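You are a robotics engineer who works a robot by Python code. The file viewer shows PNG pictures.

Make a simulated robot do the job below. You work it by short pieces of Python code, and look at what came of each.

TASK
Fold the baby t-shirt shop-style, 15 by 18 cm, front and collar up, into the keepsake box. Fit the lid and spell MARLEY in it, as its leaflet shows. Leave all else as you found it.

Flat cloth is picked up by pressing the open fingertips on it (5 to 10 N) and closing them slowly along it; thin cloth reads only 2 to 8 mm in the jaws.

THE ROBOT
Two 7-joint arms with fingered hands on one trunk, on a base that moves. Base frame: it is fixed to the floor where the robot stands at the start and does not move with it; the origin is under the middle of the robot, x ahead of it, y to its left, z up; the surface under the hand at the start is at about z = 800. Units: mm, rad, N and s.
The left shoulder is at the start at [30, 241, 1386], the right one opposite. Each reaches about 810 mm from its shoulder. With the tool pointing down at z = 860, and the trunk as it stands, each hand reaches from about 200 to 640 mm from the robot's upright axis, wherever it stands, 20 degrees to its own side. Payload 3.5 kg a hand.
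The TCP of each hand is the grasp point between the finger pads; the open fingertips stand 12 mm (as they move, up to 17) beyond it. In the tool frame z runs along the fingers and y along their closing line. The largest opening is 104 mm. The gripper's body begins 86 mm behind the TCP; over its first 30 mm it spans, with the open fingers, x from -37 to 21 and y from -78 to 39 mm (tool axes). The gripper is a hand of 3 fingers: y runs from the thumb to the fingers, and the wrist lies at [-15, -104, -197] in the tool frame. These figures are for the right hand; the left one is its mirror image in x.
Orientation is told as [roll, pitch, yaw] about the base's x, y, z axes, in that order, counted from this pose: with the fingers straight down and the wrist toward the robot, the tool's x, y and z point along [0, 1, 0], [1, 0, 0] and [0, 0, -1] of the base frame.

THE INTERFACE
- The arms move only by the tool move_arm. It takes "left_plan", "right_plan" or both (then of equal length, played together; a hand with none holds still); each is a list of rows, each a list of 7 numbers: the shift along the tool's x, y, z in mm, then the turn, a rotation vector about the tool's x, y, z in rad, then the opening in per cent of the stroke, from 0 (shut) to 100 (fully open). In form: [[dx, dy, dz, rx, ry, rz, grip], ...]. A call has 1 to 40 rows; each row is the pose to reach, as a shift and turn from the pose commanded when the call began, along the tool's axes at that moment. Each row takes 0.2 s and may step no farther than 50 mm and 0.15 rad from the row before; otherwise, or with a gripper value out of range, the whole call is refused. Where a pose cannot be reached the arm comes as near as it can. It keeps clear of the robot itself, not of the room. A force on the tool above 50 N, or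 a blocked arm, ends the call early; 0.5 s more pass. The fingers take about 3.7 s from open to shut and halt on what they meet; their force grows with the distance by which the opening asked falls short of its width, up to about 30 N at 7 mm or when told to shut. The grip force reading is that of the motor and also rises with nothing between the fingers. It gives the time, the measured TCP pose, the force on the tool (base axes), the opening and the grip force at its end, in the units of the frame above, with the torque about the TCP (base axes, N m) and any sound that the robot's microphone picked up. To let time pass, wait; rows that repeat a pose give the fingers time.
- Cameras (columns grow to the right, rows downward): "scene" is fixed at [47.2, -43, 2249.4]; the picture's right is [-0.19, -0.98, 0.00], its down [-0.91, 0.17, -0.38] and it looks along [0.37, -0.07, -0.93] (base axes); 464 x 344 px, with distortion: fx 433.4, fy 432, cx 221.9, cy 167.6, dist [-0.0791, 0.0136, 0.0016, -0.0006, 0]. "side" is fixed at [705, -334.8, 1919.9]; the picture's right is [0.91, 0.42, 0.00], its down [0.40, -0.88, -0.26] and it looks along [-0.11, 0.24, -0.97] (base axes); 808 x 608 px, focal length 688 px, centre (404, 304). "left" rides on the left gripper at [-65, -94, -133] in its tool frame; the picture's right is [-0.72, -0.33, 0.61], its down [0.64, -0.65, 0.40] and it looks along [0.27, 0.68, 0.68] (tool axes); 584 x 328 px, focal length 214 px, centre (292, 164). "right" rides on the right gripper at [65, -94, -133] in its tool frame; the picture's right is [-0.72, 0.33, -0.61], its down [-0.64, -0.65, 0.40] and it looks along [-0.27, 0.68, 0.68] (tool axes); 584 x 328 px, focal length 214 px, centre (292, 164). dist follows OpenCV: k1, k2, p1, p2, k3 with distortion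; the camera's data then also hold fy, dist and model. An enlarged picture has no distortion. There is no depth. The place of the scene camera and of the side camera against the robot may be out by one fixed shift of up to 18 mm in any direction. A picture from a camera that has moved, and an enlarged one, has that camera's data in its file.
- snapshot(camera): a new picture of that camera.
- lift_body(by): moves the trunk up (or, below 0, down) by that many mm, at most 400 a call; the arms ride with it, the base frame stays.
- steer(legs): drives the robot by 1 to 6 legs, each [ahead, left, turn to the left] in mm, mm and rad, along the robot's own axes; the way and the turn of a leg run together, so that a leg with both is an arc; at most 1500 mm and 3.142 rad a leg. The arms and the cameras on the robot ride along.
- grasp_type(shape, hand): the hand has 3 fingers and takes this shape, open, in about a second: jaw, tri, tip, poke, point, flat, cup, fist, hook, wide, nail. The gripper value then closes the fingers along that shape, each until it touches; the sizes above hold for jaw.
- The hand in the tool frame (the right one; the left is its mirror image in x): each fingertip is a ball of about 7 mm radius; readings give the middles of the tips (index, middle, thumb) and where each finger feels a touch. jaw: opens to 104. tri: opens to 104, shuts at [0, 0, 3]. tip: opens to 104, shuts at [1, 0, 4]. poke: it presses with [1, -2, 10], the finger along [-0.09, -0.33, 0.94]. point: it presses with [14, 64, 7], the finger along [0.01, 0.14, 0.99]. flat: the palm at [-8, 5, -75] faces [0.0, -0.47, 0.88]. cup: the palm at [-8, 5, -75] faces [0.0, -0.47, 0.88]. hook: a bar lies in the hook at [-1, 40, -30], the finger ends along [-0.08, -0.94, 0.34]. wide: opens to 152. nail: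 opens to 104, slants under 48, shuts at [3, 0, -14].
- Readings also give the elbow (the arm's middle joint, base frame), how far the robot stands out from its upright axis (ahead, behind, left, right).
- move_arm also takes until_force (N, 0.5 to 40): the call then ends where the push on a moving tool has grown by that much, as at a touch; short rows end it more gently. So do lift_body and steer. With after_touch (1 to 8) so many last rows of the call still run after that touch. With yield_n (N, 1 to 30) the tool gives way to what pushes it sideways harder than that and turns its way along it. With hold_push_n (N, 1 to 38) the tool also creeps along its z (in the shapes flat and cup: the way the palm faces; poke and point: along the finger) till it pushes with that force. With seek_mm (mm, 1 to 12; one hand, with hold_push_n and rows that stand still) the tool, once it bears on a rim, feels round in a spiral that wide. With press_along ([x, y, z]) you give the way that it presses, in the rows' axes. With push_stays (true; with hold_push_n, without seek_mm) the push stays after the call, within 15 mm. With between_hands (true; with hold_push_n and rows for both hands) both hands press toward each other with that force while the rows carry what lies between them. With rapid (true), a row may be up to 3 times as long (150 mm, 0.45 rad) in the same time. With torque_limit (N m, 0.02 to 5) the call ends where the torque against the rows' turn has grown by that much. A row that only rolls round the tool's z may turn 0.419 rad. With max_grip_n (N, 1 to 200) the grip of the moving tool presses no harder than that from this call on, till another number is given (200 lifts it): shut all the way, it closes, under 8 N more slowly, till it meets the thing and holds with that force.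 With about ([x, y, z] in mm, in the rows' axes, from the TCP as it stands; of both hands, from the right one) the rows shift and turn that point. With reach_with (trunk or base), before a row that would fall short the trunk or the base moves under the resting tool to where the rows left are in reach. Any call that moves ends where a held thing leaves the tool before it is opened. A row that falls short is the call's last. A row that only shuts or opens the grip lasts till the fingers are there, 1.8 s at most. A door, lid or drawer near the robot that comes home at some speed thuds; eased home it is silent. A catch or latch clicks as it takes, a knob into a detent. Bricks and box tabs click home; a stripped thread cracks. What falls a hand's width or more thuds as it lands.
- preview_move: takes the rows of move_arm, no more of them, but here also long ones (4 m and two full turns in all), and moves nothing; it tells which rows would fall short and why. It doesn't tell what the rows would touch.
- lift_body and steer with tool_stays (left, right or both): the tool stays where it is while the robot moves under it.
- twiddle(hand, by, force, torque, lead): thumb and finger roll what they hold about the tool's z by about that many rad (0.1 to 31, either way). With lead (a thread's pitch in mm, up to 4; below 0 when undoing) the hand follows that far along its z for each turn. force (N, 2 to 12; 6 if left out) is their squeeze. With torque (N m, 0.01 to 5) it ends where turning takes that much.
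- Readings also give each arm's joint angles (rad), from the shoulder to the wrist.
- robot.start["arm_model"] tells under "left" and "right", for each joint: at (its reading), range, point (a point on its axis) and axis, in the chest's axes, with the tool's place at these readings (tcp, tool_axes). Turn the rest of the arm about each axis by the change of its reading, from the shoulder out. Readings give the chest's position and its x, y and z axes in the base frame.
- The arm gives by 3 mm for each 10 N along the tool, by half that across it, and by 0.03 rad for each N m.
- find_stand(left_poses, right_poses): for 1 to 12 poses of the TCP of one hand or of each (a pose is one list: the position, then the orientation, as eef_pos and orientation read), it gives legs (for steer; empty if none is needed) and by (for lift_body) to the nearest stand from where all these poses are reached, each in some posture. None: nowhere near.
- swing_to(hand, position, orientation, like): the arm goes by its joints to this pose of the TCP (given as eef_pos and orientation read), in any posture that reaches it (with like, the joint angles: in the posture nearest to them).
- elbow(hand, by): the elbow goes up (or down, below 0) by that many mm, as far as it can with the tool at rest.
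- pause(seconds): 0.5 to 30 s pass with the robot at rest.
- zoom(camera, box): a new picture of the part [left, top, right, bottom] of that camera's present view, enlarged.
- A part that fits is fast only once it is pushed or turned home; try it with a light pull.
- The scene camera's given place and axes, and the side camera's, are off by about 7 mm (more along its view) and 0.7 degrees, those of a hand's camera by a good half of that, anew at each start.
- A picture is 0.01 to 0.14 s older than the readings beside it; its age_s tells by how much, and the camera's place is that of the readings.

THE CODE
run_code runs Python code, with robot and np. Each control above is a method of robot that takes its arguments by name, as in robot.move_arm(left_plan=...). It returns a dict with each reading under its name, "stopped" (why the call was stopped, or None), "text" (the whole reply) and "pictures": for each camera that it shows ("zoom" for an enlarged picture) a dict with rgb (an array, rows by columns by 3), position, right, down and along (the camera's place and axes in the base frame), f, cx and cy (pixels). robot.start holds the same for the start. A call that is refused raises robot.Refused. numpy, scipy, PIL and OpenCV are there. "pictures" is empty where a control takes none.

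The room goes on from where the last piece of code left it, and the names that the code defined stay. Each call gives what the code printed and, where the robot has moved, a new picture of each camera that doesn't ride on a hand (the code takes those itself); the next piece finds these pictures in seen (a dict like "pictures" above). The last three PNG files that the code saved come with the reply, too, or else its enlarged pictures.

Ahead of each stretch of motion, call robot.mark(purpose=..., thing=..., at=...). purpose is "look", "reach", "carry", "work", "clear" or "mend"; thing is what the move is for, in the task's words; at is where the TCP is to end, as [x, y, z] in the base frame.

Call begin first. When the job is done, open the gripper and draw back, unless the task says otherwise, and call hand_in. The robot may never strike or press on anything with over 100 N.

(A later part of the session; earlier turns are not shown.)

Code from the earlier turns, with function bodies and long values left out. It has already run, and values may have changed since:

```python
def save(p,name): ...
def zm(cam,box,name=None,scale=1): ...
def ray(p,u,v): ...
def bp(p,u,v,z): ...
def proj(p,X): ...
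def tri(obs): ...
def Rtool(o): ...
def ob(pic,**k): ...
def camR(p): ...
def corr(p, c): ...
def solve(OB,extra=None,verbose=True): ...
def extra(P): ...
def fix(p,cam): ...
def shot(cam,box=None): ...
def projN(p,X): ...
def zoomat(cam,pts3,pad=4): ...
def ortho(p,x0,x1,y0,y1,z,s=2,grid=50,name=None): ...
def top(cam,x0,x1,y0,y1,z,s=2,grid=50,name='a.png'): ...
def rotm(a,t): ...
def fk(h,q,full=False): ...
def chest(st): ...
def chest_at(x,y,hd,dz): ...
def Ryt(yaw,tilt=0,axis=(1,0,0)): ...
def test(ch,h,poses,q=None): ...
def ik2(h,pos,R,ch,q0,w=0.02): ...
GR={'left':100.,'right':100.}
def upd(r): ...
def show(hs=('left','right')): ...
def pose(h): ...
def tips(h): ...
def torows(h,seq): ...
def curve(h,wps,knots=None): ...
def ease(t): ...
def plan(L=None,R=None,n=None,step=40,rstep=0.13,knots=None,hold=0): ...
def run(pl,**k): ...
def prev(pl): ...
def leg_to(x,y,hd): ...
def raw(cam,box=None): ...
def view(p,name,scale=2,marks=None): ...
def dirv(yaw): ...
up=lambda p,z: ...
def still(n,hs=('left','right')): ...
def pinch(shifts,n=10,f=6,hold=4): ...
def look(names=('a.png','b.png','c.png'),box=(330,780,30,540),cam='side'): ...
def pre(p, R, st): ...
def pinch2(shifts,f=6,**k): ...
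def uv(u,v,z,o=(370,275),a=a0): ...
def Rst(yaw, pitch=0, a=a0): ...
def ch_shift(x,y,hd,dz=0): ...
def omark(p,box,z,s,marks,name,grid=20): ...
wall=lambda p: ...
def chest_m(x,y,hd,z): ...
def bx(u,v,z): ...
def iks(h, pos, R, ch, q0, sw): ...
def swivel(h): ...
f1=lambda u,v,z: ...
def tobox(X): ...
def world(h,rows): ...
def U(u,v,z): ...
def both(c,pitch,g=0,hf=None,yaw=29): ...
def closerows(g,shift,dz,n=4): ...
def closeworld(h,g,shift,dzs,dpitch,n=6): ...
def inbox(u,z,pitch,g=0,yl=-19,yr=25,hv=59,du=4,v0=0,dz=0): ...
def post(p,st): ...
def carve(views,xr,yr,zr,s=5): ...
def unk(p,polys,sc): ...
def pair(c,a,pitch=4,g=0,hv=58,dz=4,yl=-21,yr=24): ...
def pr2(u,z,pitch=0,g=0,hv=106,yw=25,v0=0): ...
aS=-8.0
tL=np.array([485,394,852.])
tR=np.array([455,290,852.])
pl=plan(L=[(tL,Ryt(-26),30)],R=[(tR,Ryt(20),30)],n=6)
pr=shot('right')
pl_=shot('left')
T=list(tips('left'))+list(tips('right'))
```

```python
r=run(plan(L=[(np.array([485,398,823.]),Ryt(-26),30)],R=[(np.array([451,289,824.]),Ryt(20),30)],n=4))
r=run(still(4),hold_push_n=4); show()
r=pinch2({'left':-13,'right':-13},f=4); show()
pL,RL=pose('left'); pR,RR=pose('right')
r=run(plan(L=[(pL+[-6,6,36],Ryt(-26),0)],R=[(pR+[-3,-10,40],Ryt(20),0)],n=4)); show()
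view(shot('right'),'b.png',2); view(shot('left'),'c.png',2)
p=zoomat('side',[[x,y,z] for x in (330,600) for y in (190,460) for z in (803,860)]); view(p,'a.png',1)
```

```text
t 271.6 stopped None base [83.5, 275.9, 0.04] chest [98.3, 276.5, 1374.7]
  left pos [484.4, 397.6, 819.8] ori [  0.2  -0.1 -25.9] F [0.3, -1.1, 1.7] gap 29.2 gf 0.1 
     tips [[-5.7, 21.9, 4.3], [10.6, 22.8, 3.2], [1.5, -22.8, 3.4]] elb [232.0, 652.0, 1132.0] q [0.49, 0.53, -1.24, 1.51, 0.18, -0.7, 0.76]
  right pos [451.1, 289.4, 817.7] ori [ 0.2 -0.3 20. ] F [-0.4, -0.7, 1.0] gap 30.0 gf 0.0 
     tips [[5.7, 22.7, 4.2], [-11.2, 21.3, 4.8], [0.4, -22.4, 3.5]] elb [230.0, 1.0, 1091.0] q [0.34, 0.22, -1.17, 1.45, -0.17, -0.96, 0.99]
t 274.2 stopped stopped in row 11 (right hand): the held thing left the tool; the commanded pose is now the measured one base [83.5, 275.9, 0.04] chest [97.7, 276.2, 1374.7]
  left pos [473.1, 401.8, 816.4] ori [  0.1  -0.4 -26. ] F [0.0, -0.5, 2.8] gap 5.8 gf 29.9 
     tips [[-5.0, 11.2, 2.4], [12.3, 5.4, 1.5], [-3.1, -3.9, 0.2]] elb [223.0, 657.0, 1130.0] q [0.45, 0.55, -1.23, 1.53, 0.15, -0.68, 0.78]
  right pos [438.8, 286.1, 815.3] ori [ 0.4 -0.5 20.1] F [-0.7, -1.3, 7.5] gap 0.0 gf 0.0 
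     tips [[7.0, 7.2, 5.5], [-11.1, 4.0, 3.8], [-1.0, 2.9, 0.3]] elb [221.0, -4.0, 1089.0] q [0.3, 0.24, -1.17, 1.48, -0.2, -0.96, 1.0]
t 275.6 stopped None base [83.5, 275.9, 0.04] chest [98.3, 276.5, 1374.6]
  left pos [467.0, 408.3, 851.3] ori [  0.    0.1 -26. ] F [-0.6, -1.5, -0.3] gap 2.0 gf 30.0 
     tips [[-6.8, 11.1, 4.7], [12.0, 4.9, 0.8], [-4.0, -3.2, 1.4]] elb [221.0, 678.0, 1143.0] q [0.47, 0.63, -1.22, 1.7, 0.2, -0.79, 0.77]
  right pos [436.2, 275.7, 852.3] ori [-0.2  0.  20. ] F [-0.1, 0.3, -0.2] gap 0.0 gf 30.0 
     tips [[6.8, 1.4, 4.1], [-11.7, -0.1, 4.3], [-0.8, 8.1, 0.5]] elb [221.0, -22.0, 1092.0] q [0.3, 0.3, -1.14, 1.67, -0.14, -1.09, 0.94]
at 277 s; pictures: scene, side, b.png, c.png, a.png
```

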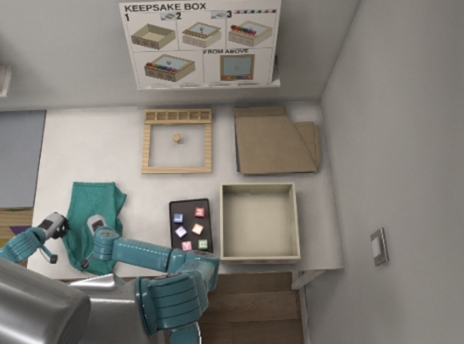

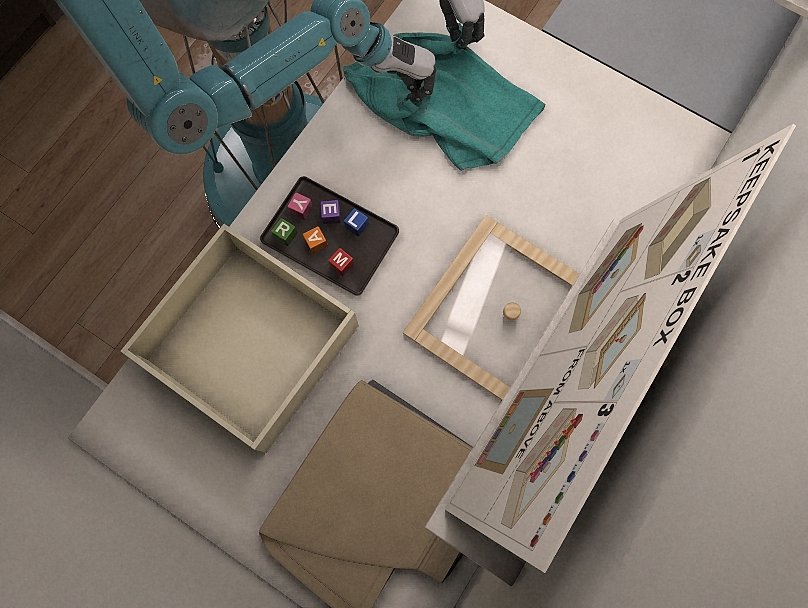

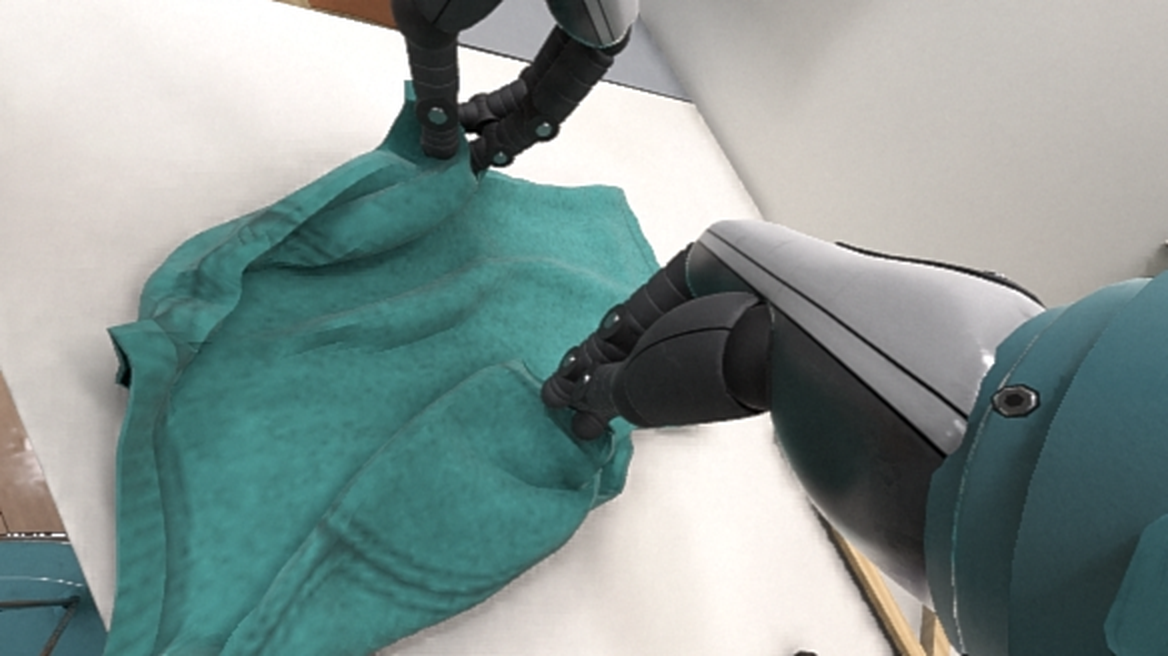

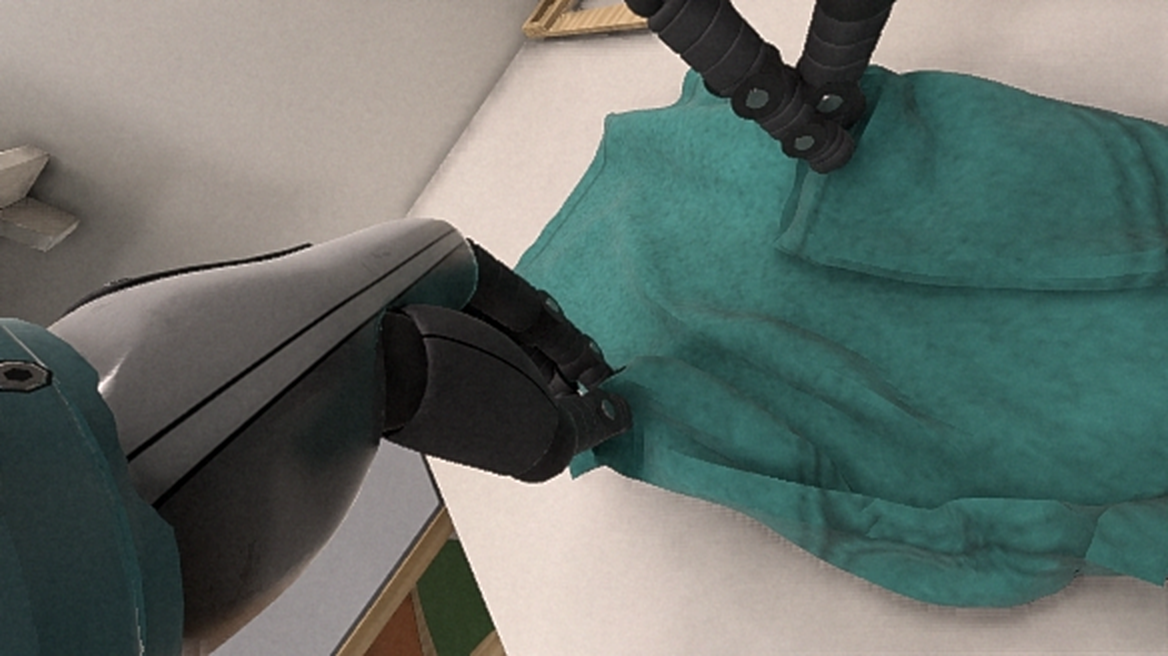

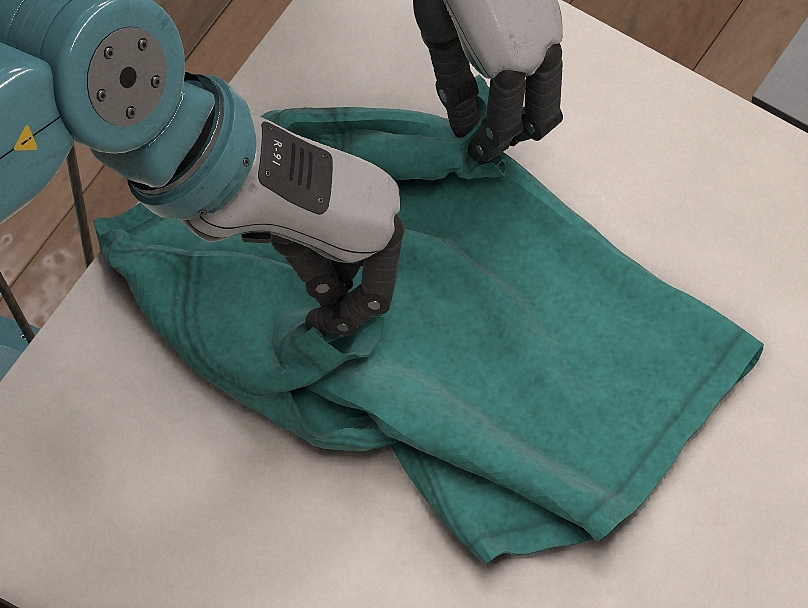

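```python
pr=shot('right'); pl_=shot('left')
print(tri([(pr,520/2,362/2),(pl_,780/2,243/2)]))
print(tri([(pr,612/2,440/2),(pl_,872/2,66/2)]))
ortho(pl_,340,540,200,400,820,4,20,'b.png'); ortho(pr,340,540,200,400,820,4,20,'c.png'); top('scene',280,700,140,480,812,2.4,20,'a.png');
```

```text
(array([457.7, 303. , 813. ]), [0.2598684174189877, 0.2598684174189083])
(array([433.4, 257.9, 861.6]), [1.3060912814034538, 1.3060912814031425])
at 280 s; pictures: b.png, c.png, a.png
```

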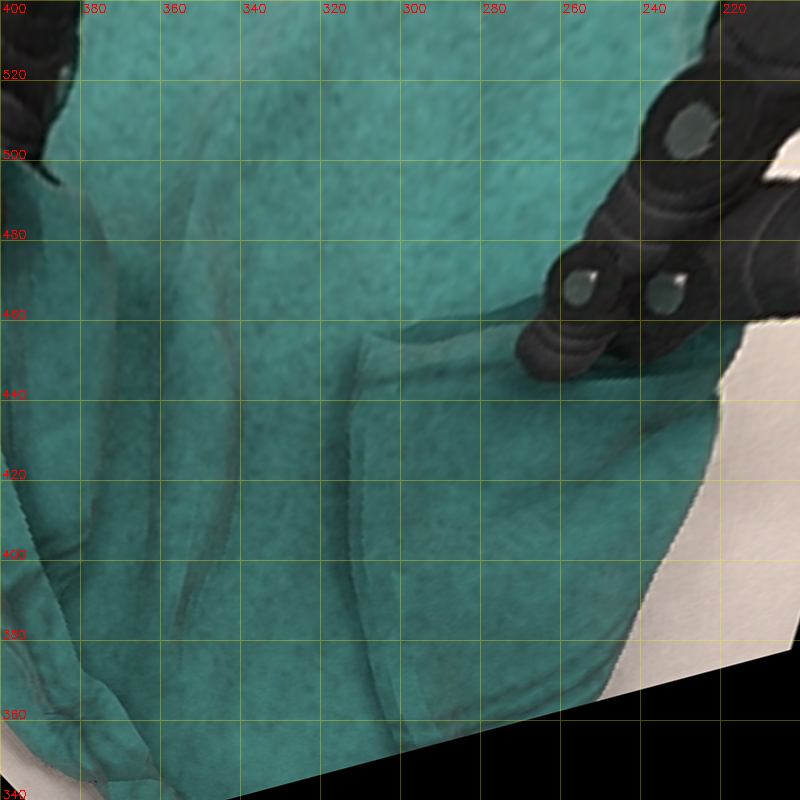

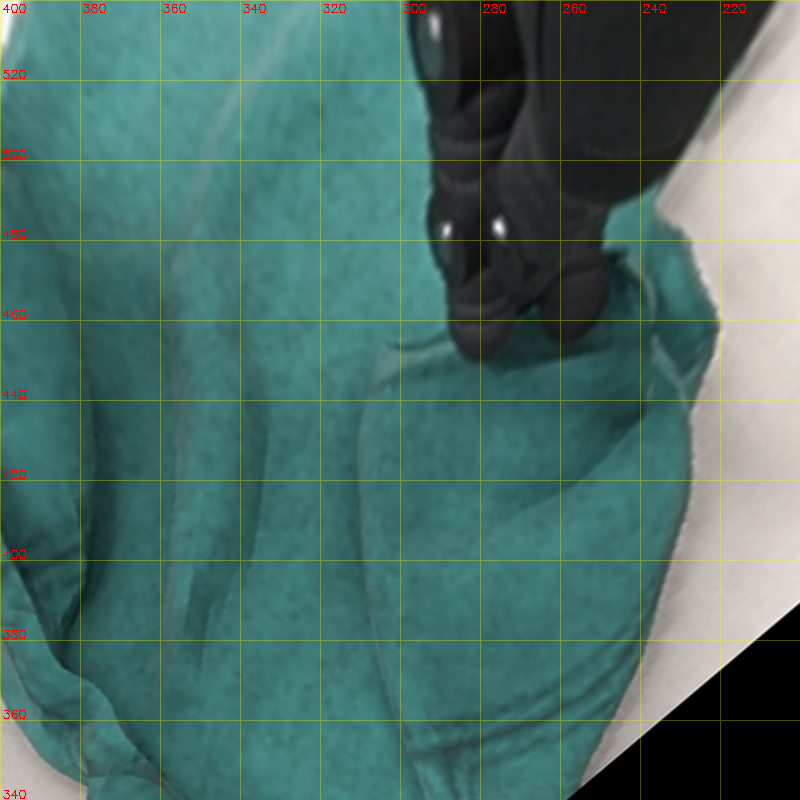

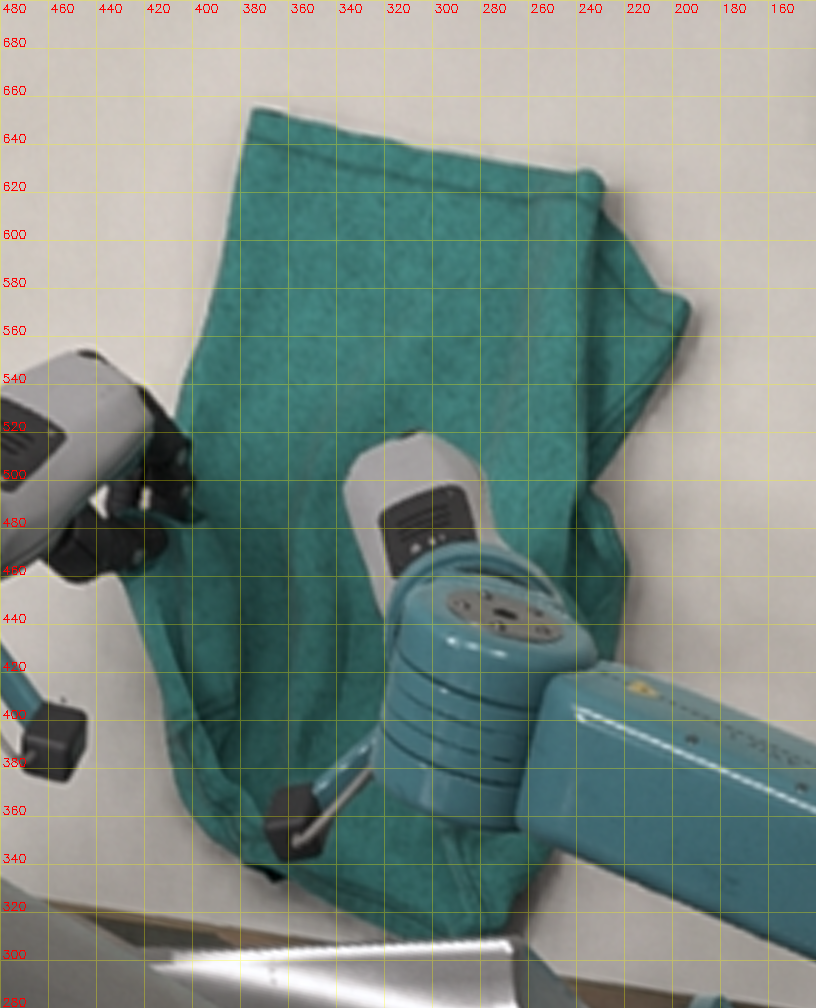

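```python
robot.mark(purpose='mend',thing='baby t-shirt',at=[428,280,815])
GR['right']=0
pl=plan(R=[(np.array([431,278,850.]),Ryt(17),24),(np.array([429,280,838.]),Ryt(14),34),(np.array([428,280,818.]),Ryt(14),34)],n=8)
for r_ in pl['right_plan']:
    if r_[6]<12.5: r_[6]=13
r=run(pl); show()
r=run(still(4,('right',)),hold_push_n=7); show()
view(shot('left'),'c.png',2); view(shot('right'),'b.png',2)
```

```text
t 282.4 stopped None base [83.5, 275.9, 0.04] chest [98.3, 276.5, 1374.7]
  left pos [467.1, 408.2, 851.3] ori [  0.    0.1 -26. ] F [-0.7, -1.7, 0.0] gap 1.5 gf 30.5 
     tips [[-6.8, 11.1, 4.7], [10.9, 3.6, 2.5], [-4.0, -3.2, 1.4]] elb [221.0, 678.0, 1142.0] q [0.47, 0.63, -1.22, 1.7, 0.2, -0.79, 0.77]
  right pos [427.8, 279.9, 818.3] ori [ 0.   0.3 14.1] F [-0.2, 0.1, 1.2] gap 35.8 gf 0.0 
     tips [[5.3, 24.9, 4.5], [-10.4, 23.2, 2.7], [-0.3, -26.4, 2.2]] elb [205.0, -1.0, 1084.0] q [0.25, 0.22, -1.13, 1.53, -0.26, -1.05, 1.06]
t 283.6 stopped None base [83.5, 275.9, 0.04] chest [97.9, 276.4, 1374.7]
  left pos [466.9, 408.1, 851.4] ori [  0.    0.1 -26. ] F [-0.6, -1.3, -0.1] gap 1.5 gf 30.1 
     tips [[-6.8, 11.1, 4.7], [10.9, 3.6, 2.5], [-4.0, -3.2, 1.4]] elb [221.0, 677.0, 1143.0] q [0.47, 0.63, -1.22, 1.7, 0.2, -0.79, 0.77]
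  right pos [428.2, 280.4, 815.6] ori [ 0.   0.3 14.1] F [-0.5, -1.8, 8.1] gap 36.0 gf 0.0 
     tips [[5.3, 24.9, 4.5], [-10.8, 24.5, 4.2], [-1.1, -25.9, 3.2]] elb [205.0, 1.0, 1083.0] q [0.25, 0.22, -1.13, 1.51, -0.27, -1.04, 1.06]
at 284 s; pictures: scene, side, c.png, b.png
```

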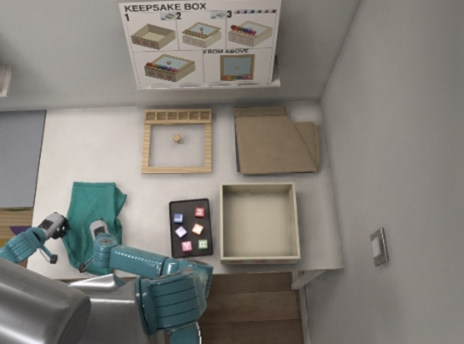

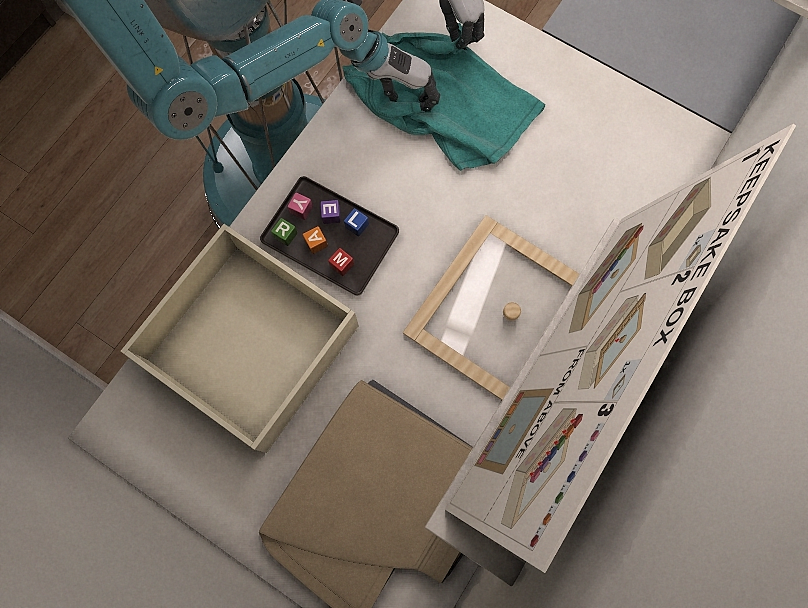

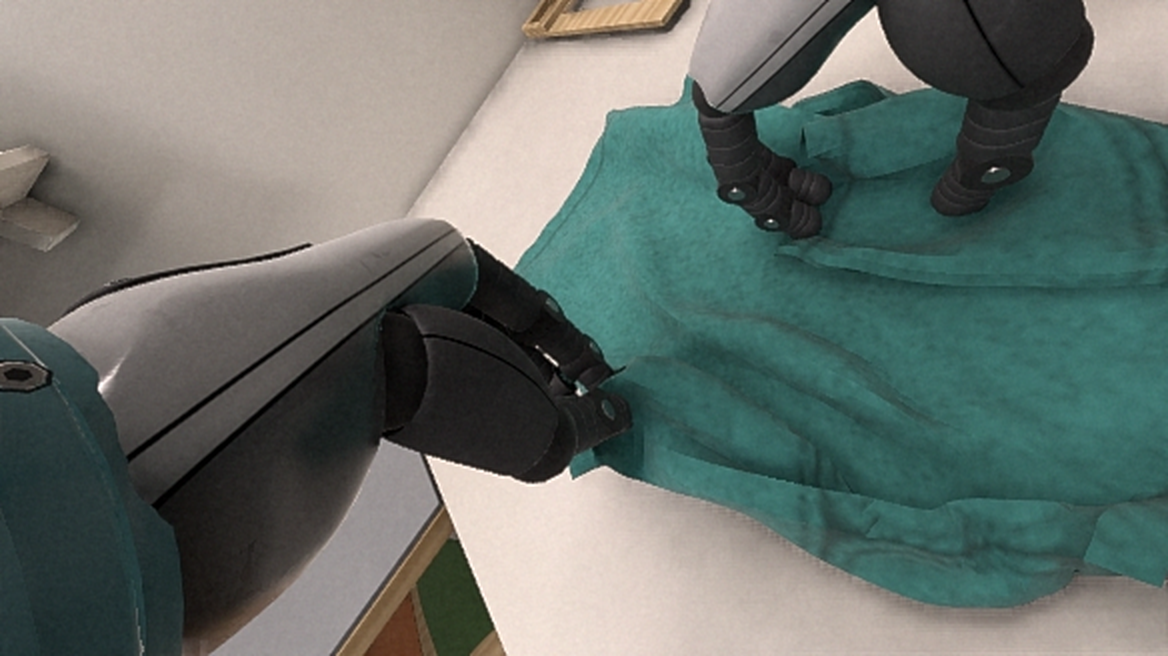

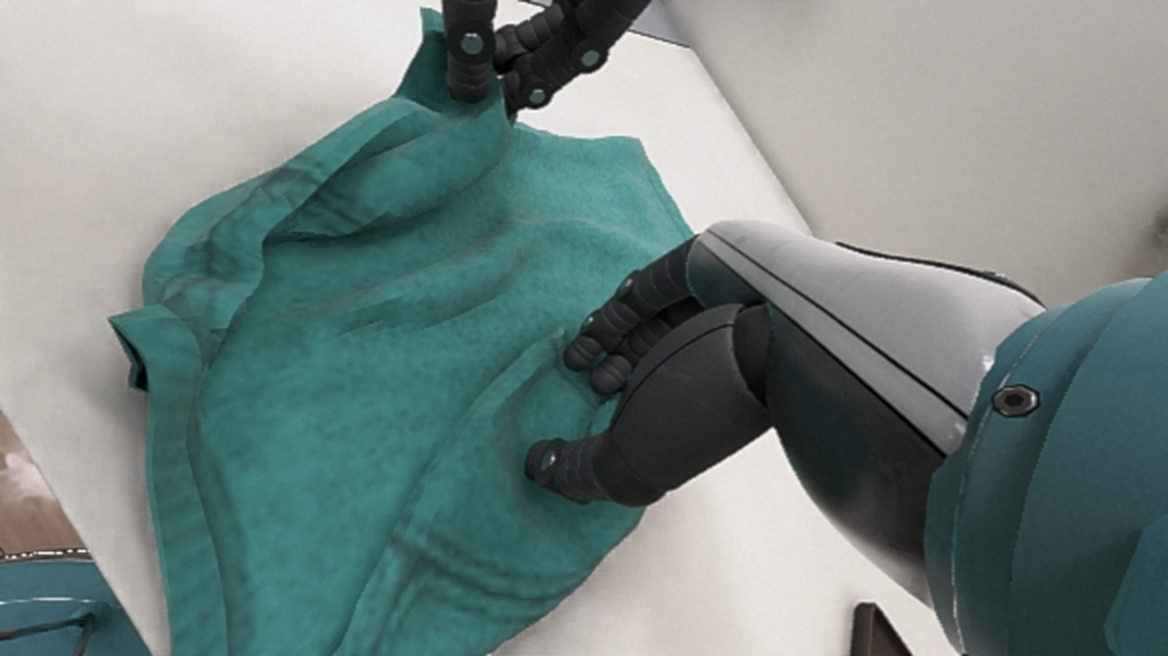

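```python
r=pinch2({'right':4},f=7); show()
pR,RR=pose('right')
r=run(plan(R=[(pR+[0,-12,44],Ryt(16),0)],n=4)); show()
view(shot('right'),'b.png',2); view(shot('left'),'c.png',2)
p=zoomat('side',[[x,y,z] for x in (330,600) for y in (190,460) for z in (803,860)]); view(p,'a.png',1)
```

```text
t 287.9 stopped None base [83.5, 276.0, 0.04] chest [97.9, 276.7, 1374.7]
  left pos [466.8, 408.3, 851.4] ori [  0.    0.1 -26. ] F [-0.6, -1.3, -0.1] gap 1.5 gf 29.9 
     tips [[-6.8, 11.1, 4.7], [10.9, 3.6, 2.5], [-4.0, -3.2, 1.4]] elb [221.0, 678.0, 1142.0] q [0.47, 0.63, -1.22, 1.7, 0.2, -0.79, 0.77]
  right pos [432.5, 283.1, 813.6] ori [ 0.2  0.  14.2] F [-0.6, 0.2, 7.1] gap 6.8 gf 29.9 
     tips [[4.0, 10.0, 2.9], [-9.6, 8.6, 0.9], [0.0, -3.2, 0.0]] elb [207.0, 4.0, 1083.0] q [0.25, 0.2, -1.13, 1.49, -0.27, -1.02, 1.06]
t 289.1 stopped None base [83.5, 275.9, 0.04] chest [98.3, 276.4, 1374.7]
  left pos [467.1, 408.2, 851.4] ori [  0.    0.1 -26. ] F [-0.7, -1.4, -0.1] gap 1.5 gf 29.7 
     tips [[-6.8, 11.1, 4.7], [10.9, 3.6, 2.5], [-4.0, -3.2, 1.4]] elb [221.0, 678.0, 1143.0] q [0.47, 0.63, -1.22, 1.7, 0.2, -0.79, 0.77]
  right pos [432.4, 268.6, 854.3] ori [ 0.2  0.  15.6] F [-0.6, -0.2, 0.3] gap 6.2 gf 29.7 
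     tips [[4.0, 10.0, 2.9], [-11.6, 8.6, 1.9], [-1.0, -3.2, 0.2]] elb [208.0, -21.0, 1088.0] q [0.25, 0.29, -1.1, 1.69, -0.2, -1.13, 0.98]
at 289 s; pictures: scene, side, b.png, c.png, a.png
```

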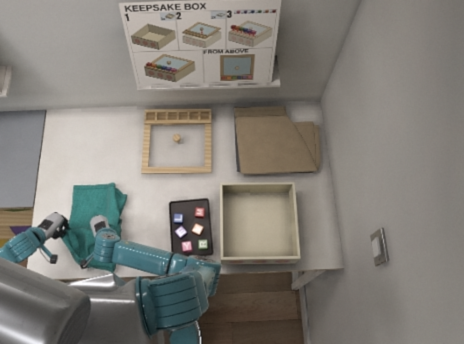

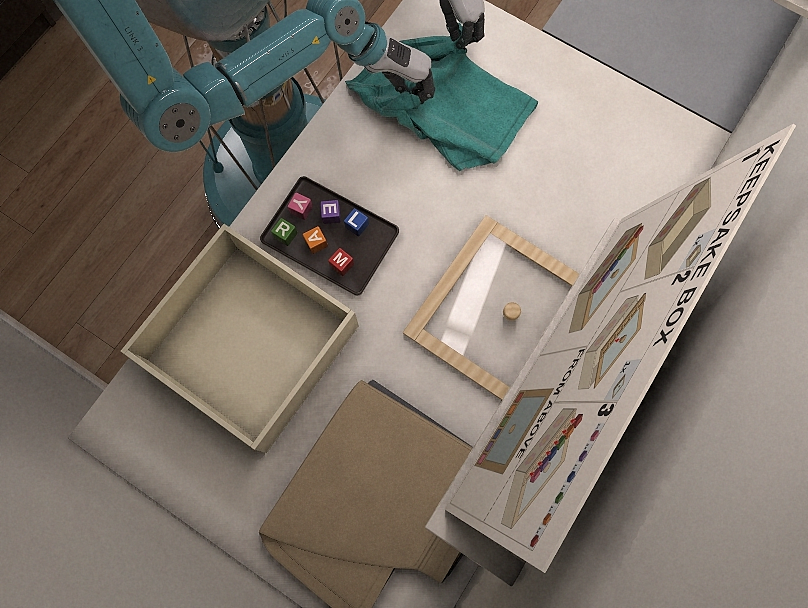

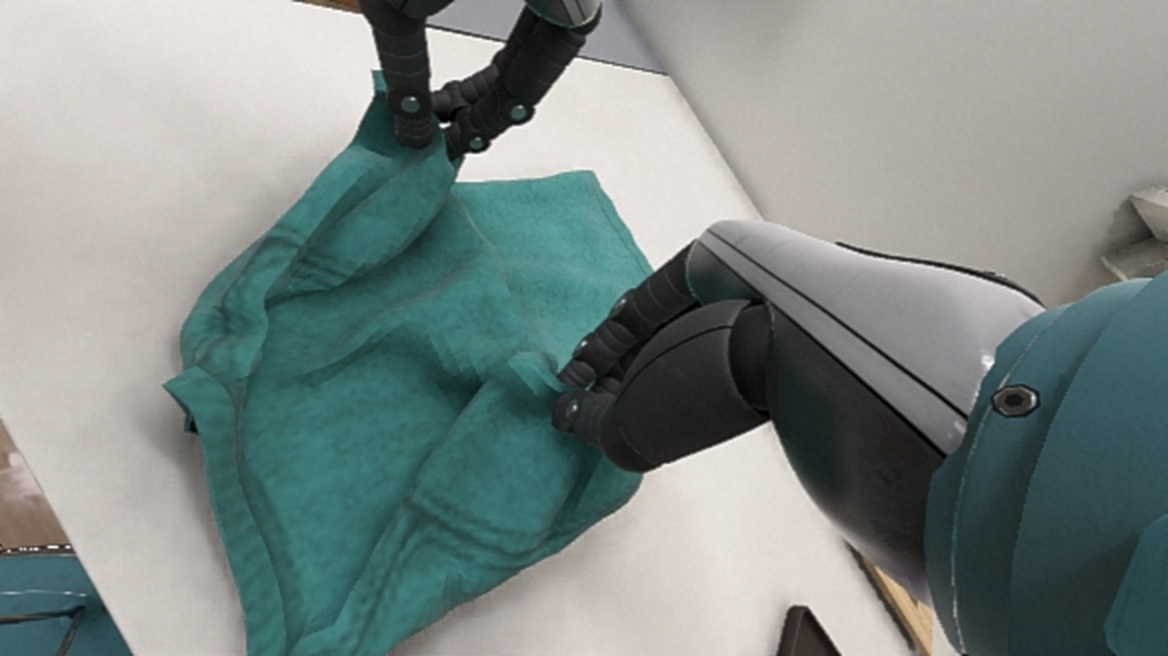

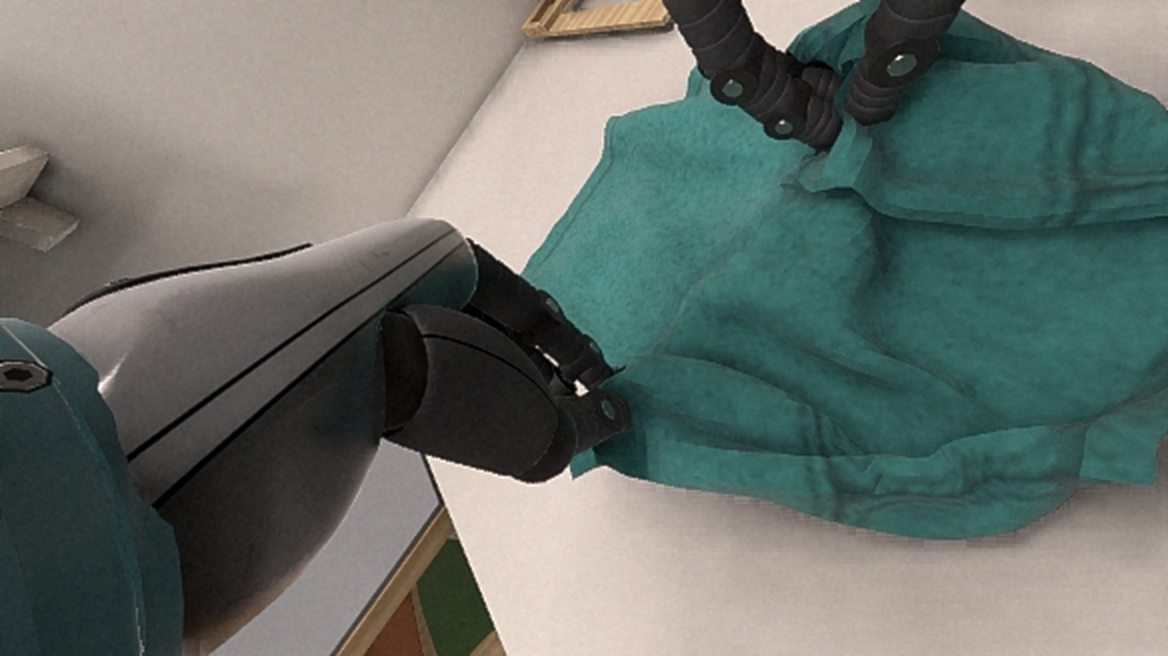

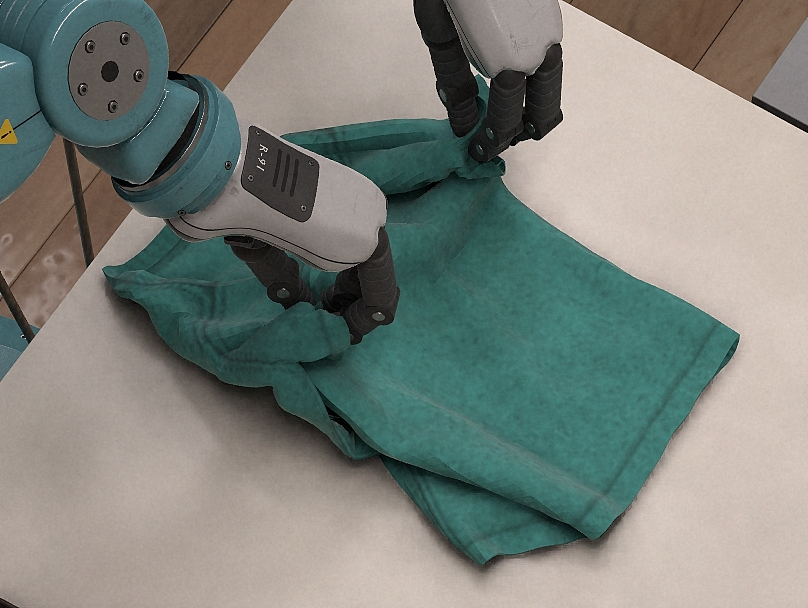

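```python
pR,RR=pose('right')
r=run(plan(R=[(np.array([428,235,866.]),Ryt(16),0),(np.array([424,205,868.]),Ryt(16),0)],n=7),max_grip_n=9,until_force=7); show()
view(shot('right'),'b.png',2); view(shot('left'),'c.png',2)
p=zoomat('side',[[x,y,z] for x in (330,600) for y in (150,460) for z in (803,860)]); view(p,'a.png',1)
```

```text
t 292.5 stopped None base [83.5, 275.9, 0.04] chest [98.3, 276.4, 1375.0]
  left pos [467.1, 408.1, 851.3] ori [  0.    0.1 -26. ] F [-0.6, -1.5, -0.3] gap 1.5 gf 30.0 
     tips [[-6.8, 11.1, 4.7], [10.9, 3.6, 2.5], [-4.0, -3.2, 1.4]] elb [221.0, 677.0, 1143.0] q [0.47, 0.63, -1.22, 1.7, 0.2, -0.79, 0.77]
  right pos [423.3, 205.6, 868.4] ori [-0.2  0.2 16.2] F [-0.2, 0.1, 0.3] gap 4.0 gf 8.9 
     tips [[6.5, 9.4, 4.0], [-10.2, 8.2, 3.8], [0.1, -4.6, 1.3]] elb [196.0, -81.0, 1104.0] q [0.21, 0.49, -1.07, 1.88, -0.12, -1.12, 0.96]
at 294 s; pictures: scene, side, b.png, c.png, a.png
```

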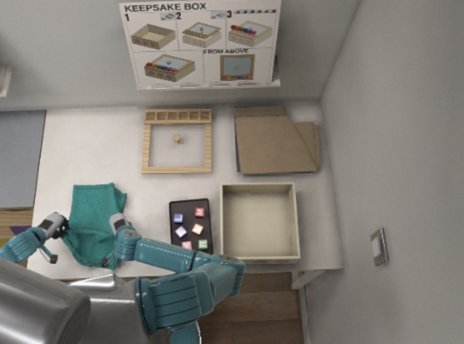

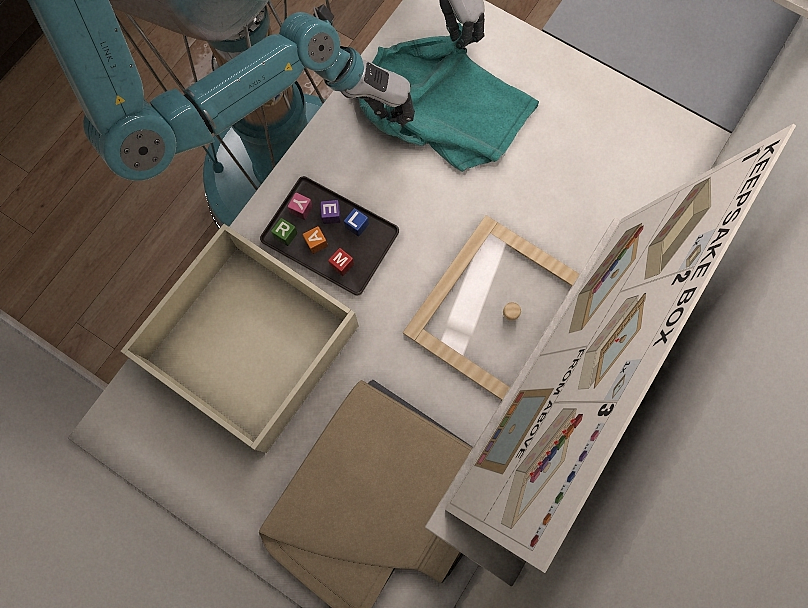

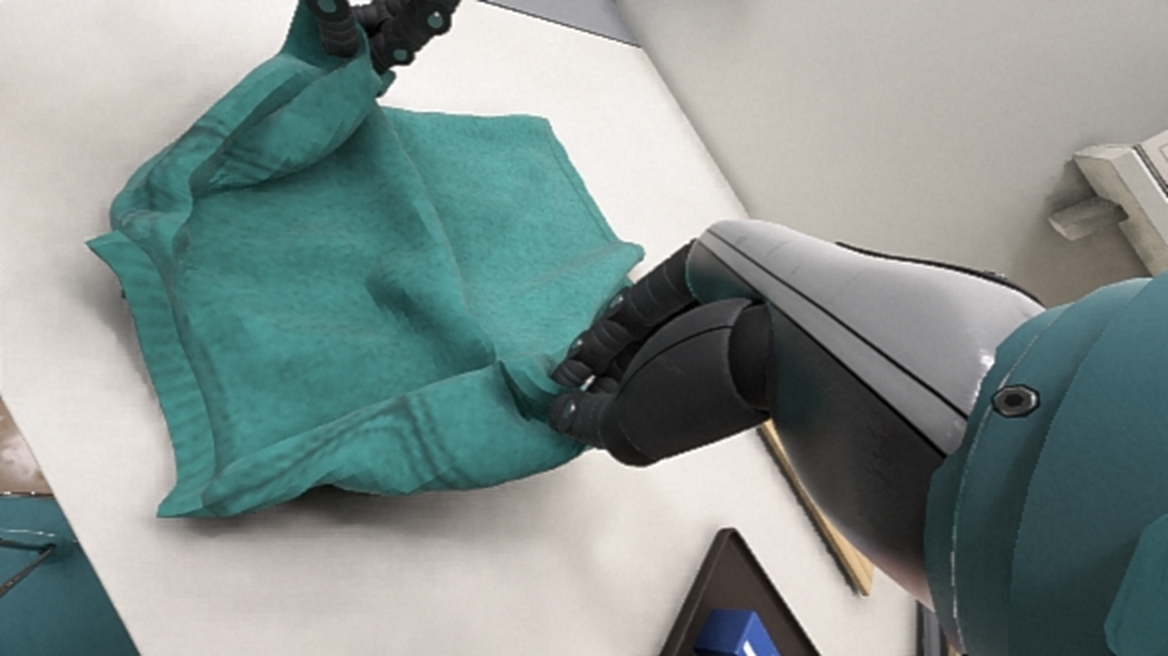

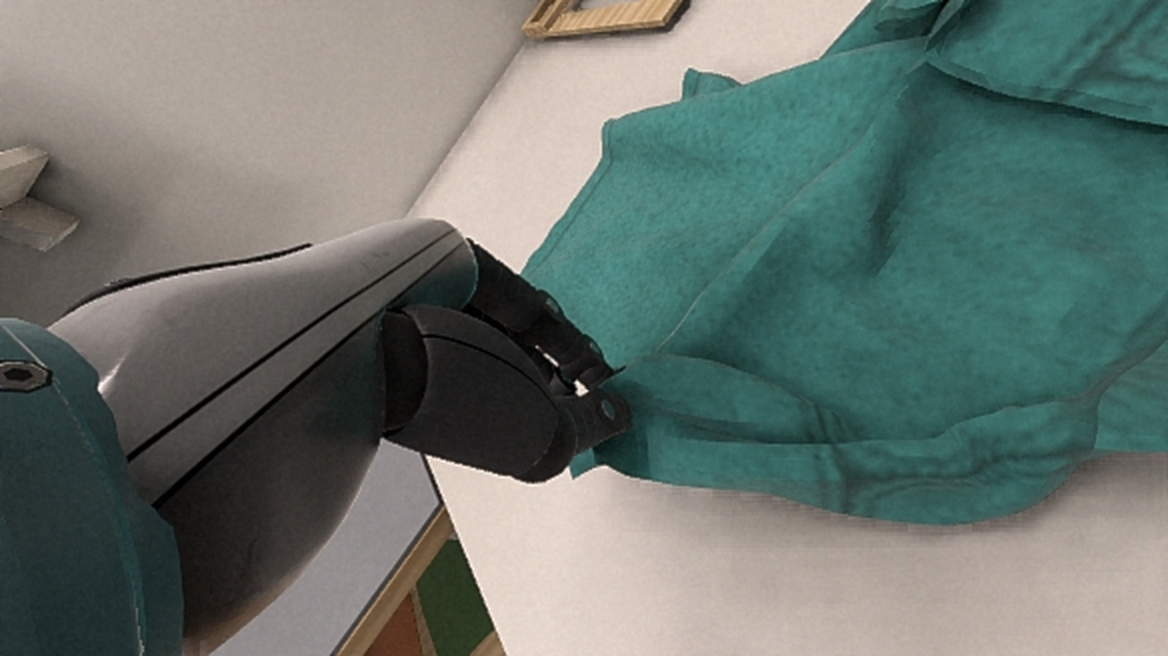

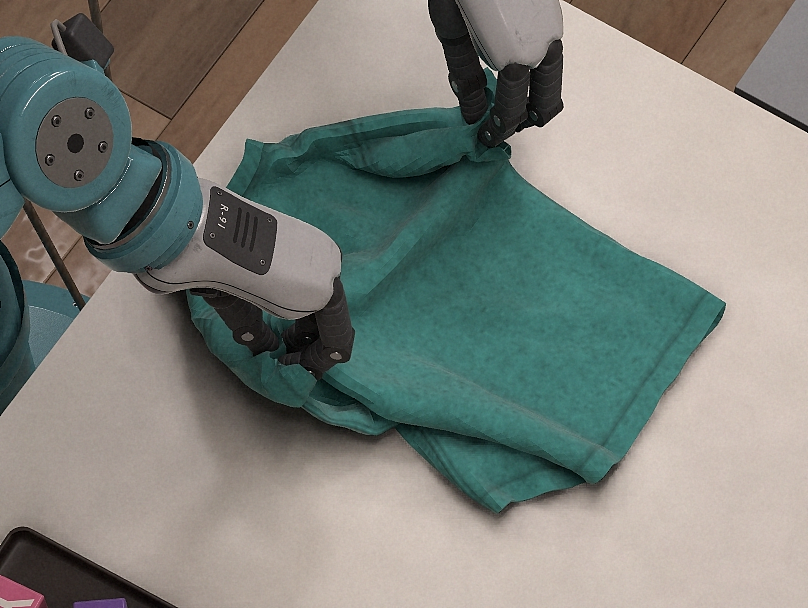

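```python
r=run(plan(L=[(np.array([470,436,850.]),Ryt(-26),0)],R=[(np.array([424,168,856.]),Ryt(16),0)],n=5),until_force=5); show()
view(shot('right'),'b.png',2); view(shot('left'),'c.png',2)
p=zoomat('side',[[x,y,z] for x in (330,600) for y in (120,480) for z in (803,860)]); view(p,'a.png',1)
```

```text
t 296.9 stopped None base [83.5, 275.9, 0.04] chest [98.2, 276.5, 1375.0]
  left pos [470.0, 436.1, 850.5] ori [  0.    0.1 -26. ] F [-0.1, -2.1, 0.4] gap 1.5 gf 30.0 
     tips [[-6.8, 11.1, 4.7], [11.3, 3.0, 2.6], [-4.0, -3.2, 1.4]] elb [217.0, 694.0, 1153.0] q [0.47, 0.69, -1.21, 1.7, 0.24, -0.73, 0.74]
  right pos [424.4, 168.2, 855.8] ori [-0.1  0.2 16.2] F [-0.3, 0.2, 0.9] gap 4.0 gf 8.5 
     tips [[6.5, 9.4, 4.0], [-10.2, 8.2, 3.8], [0.1, -4.6, 1.3]] elb [188.0, -108.0, 1115.0] q [0.18, 0.59, -1.04, 1.88, -0.1, -1.02, 0.97]
at 297 s; pictures: scene, side, b.png, c.png, a.png
```

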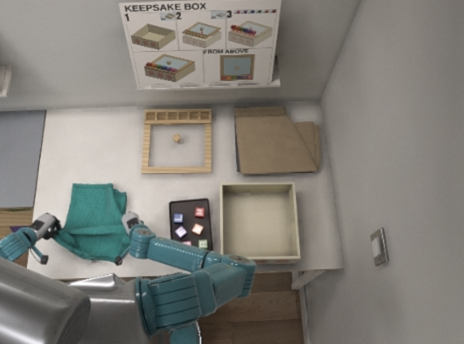

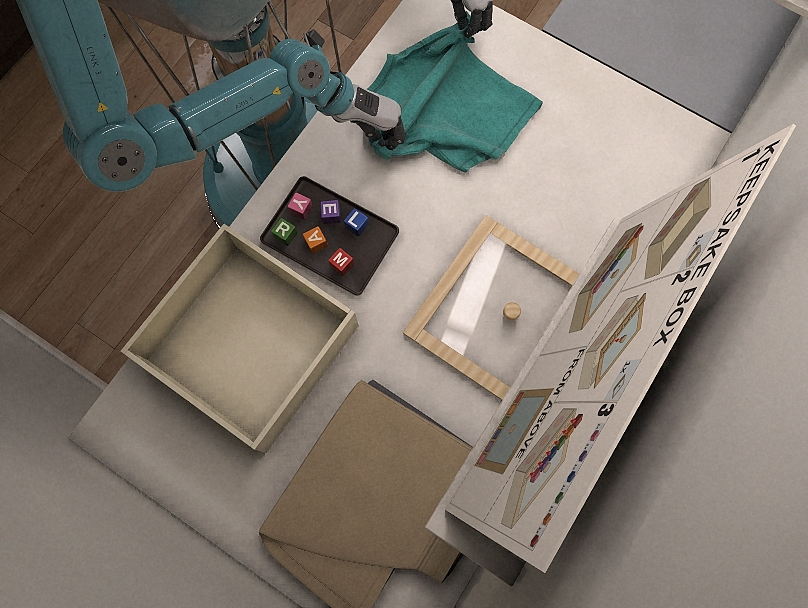

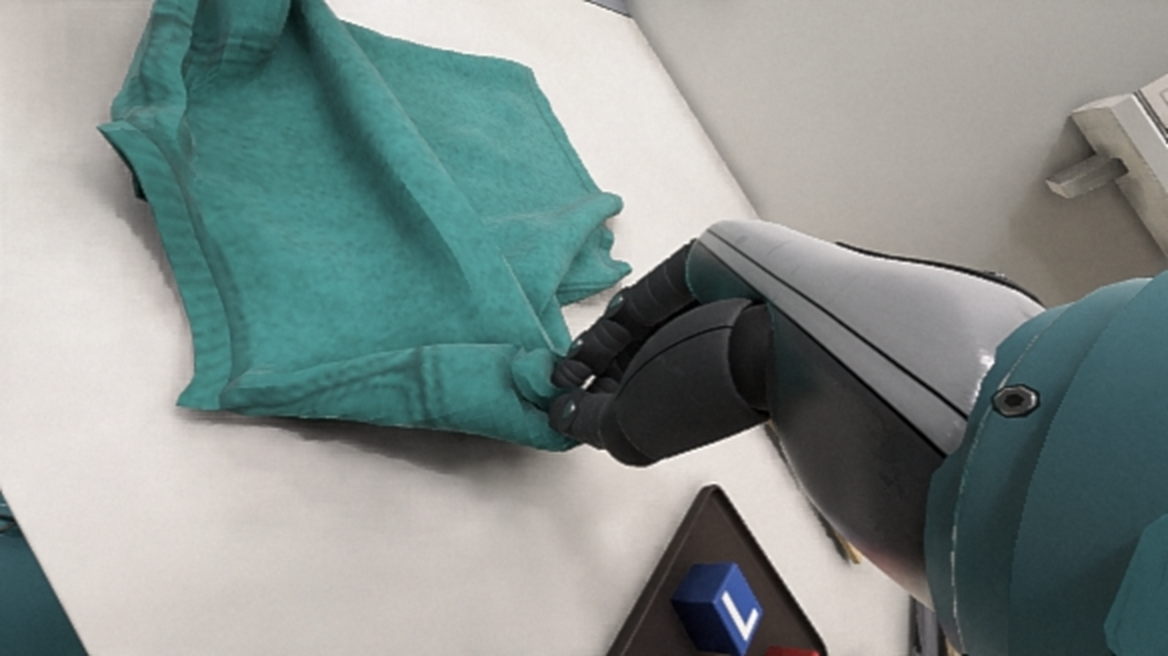

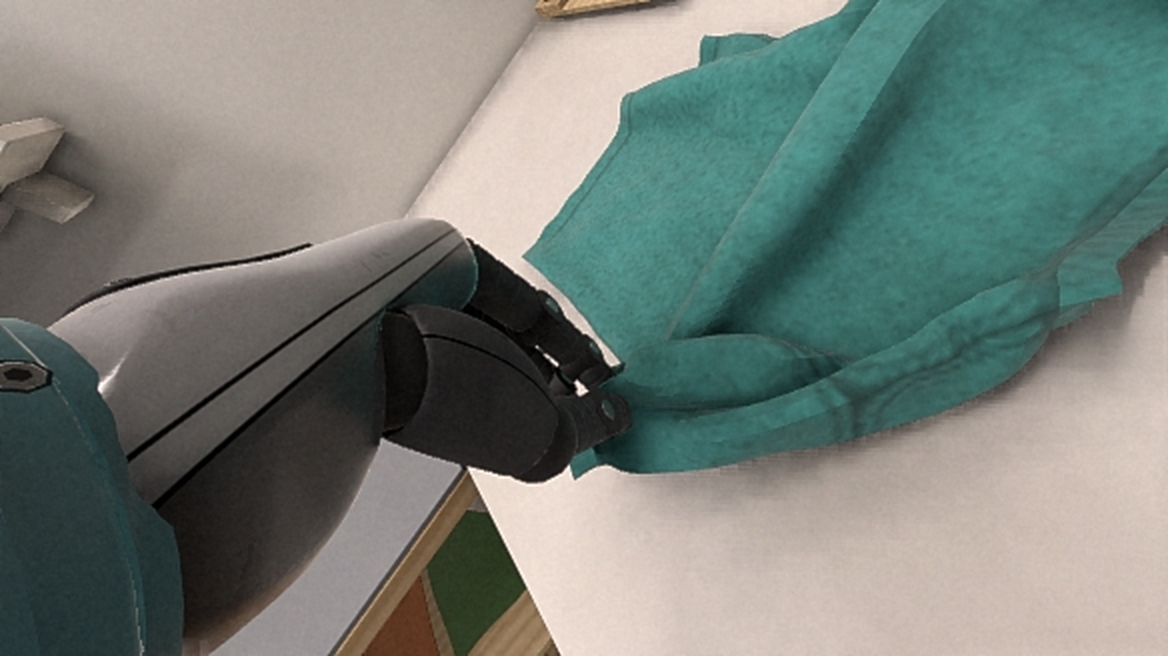

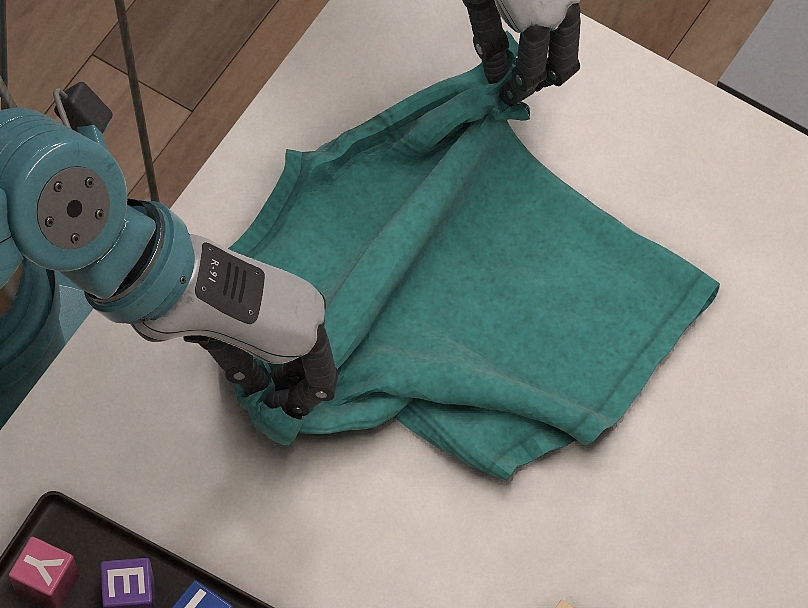

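```python
top('side',280,700,120,480,808,2.4,20,'a.png'); top('scene',280,700,120,480,808,2.4,20,'b.png')
pr=shot('right'); pl_=shot('left')
print('collar R',bp(pr,178/2,405/2,806),'collar L',tri([(pr,98/2,127/2),(pl_,1120/2,293/2)]))
p=zoomat('side',[[x,y,z] for x in (400,520) for y in (380,480) for z in (803,860)]); view(p,'c.png',1)
```

```text
collar R [335.1 253.  806. ] collar L (array([361.3, 337.4, 830. ]), [0.008565802537122707, 0.008565802537041235])
at 297 s; pictures: a.png, b.png, c.png
```

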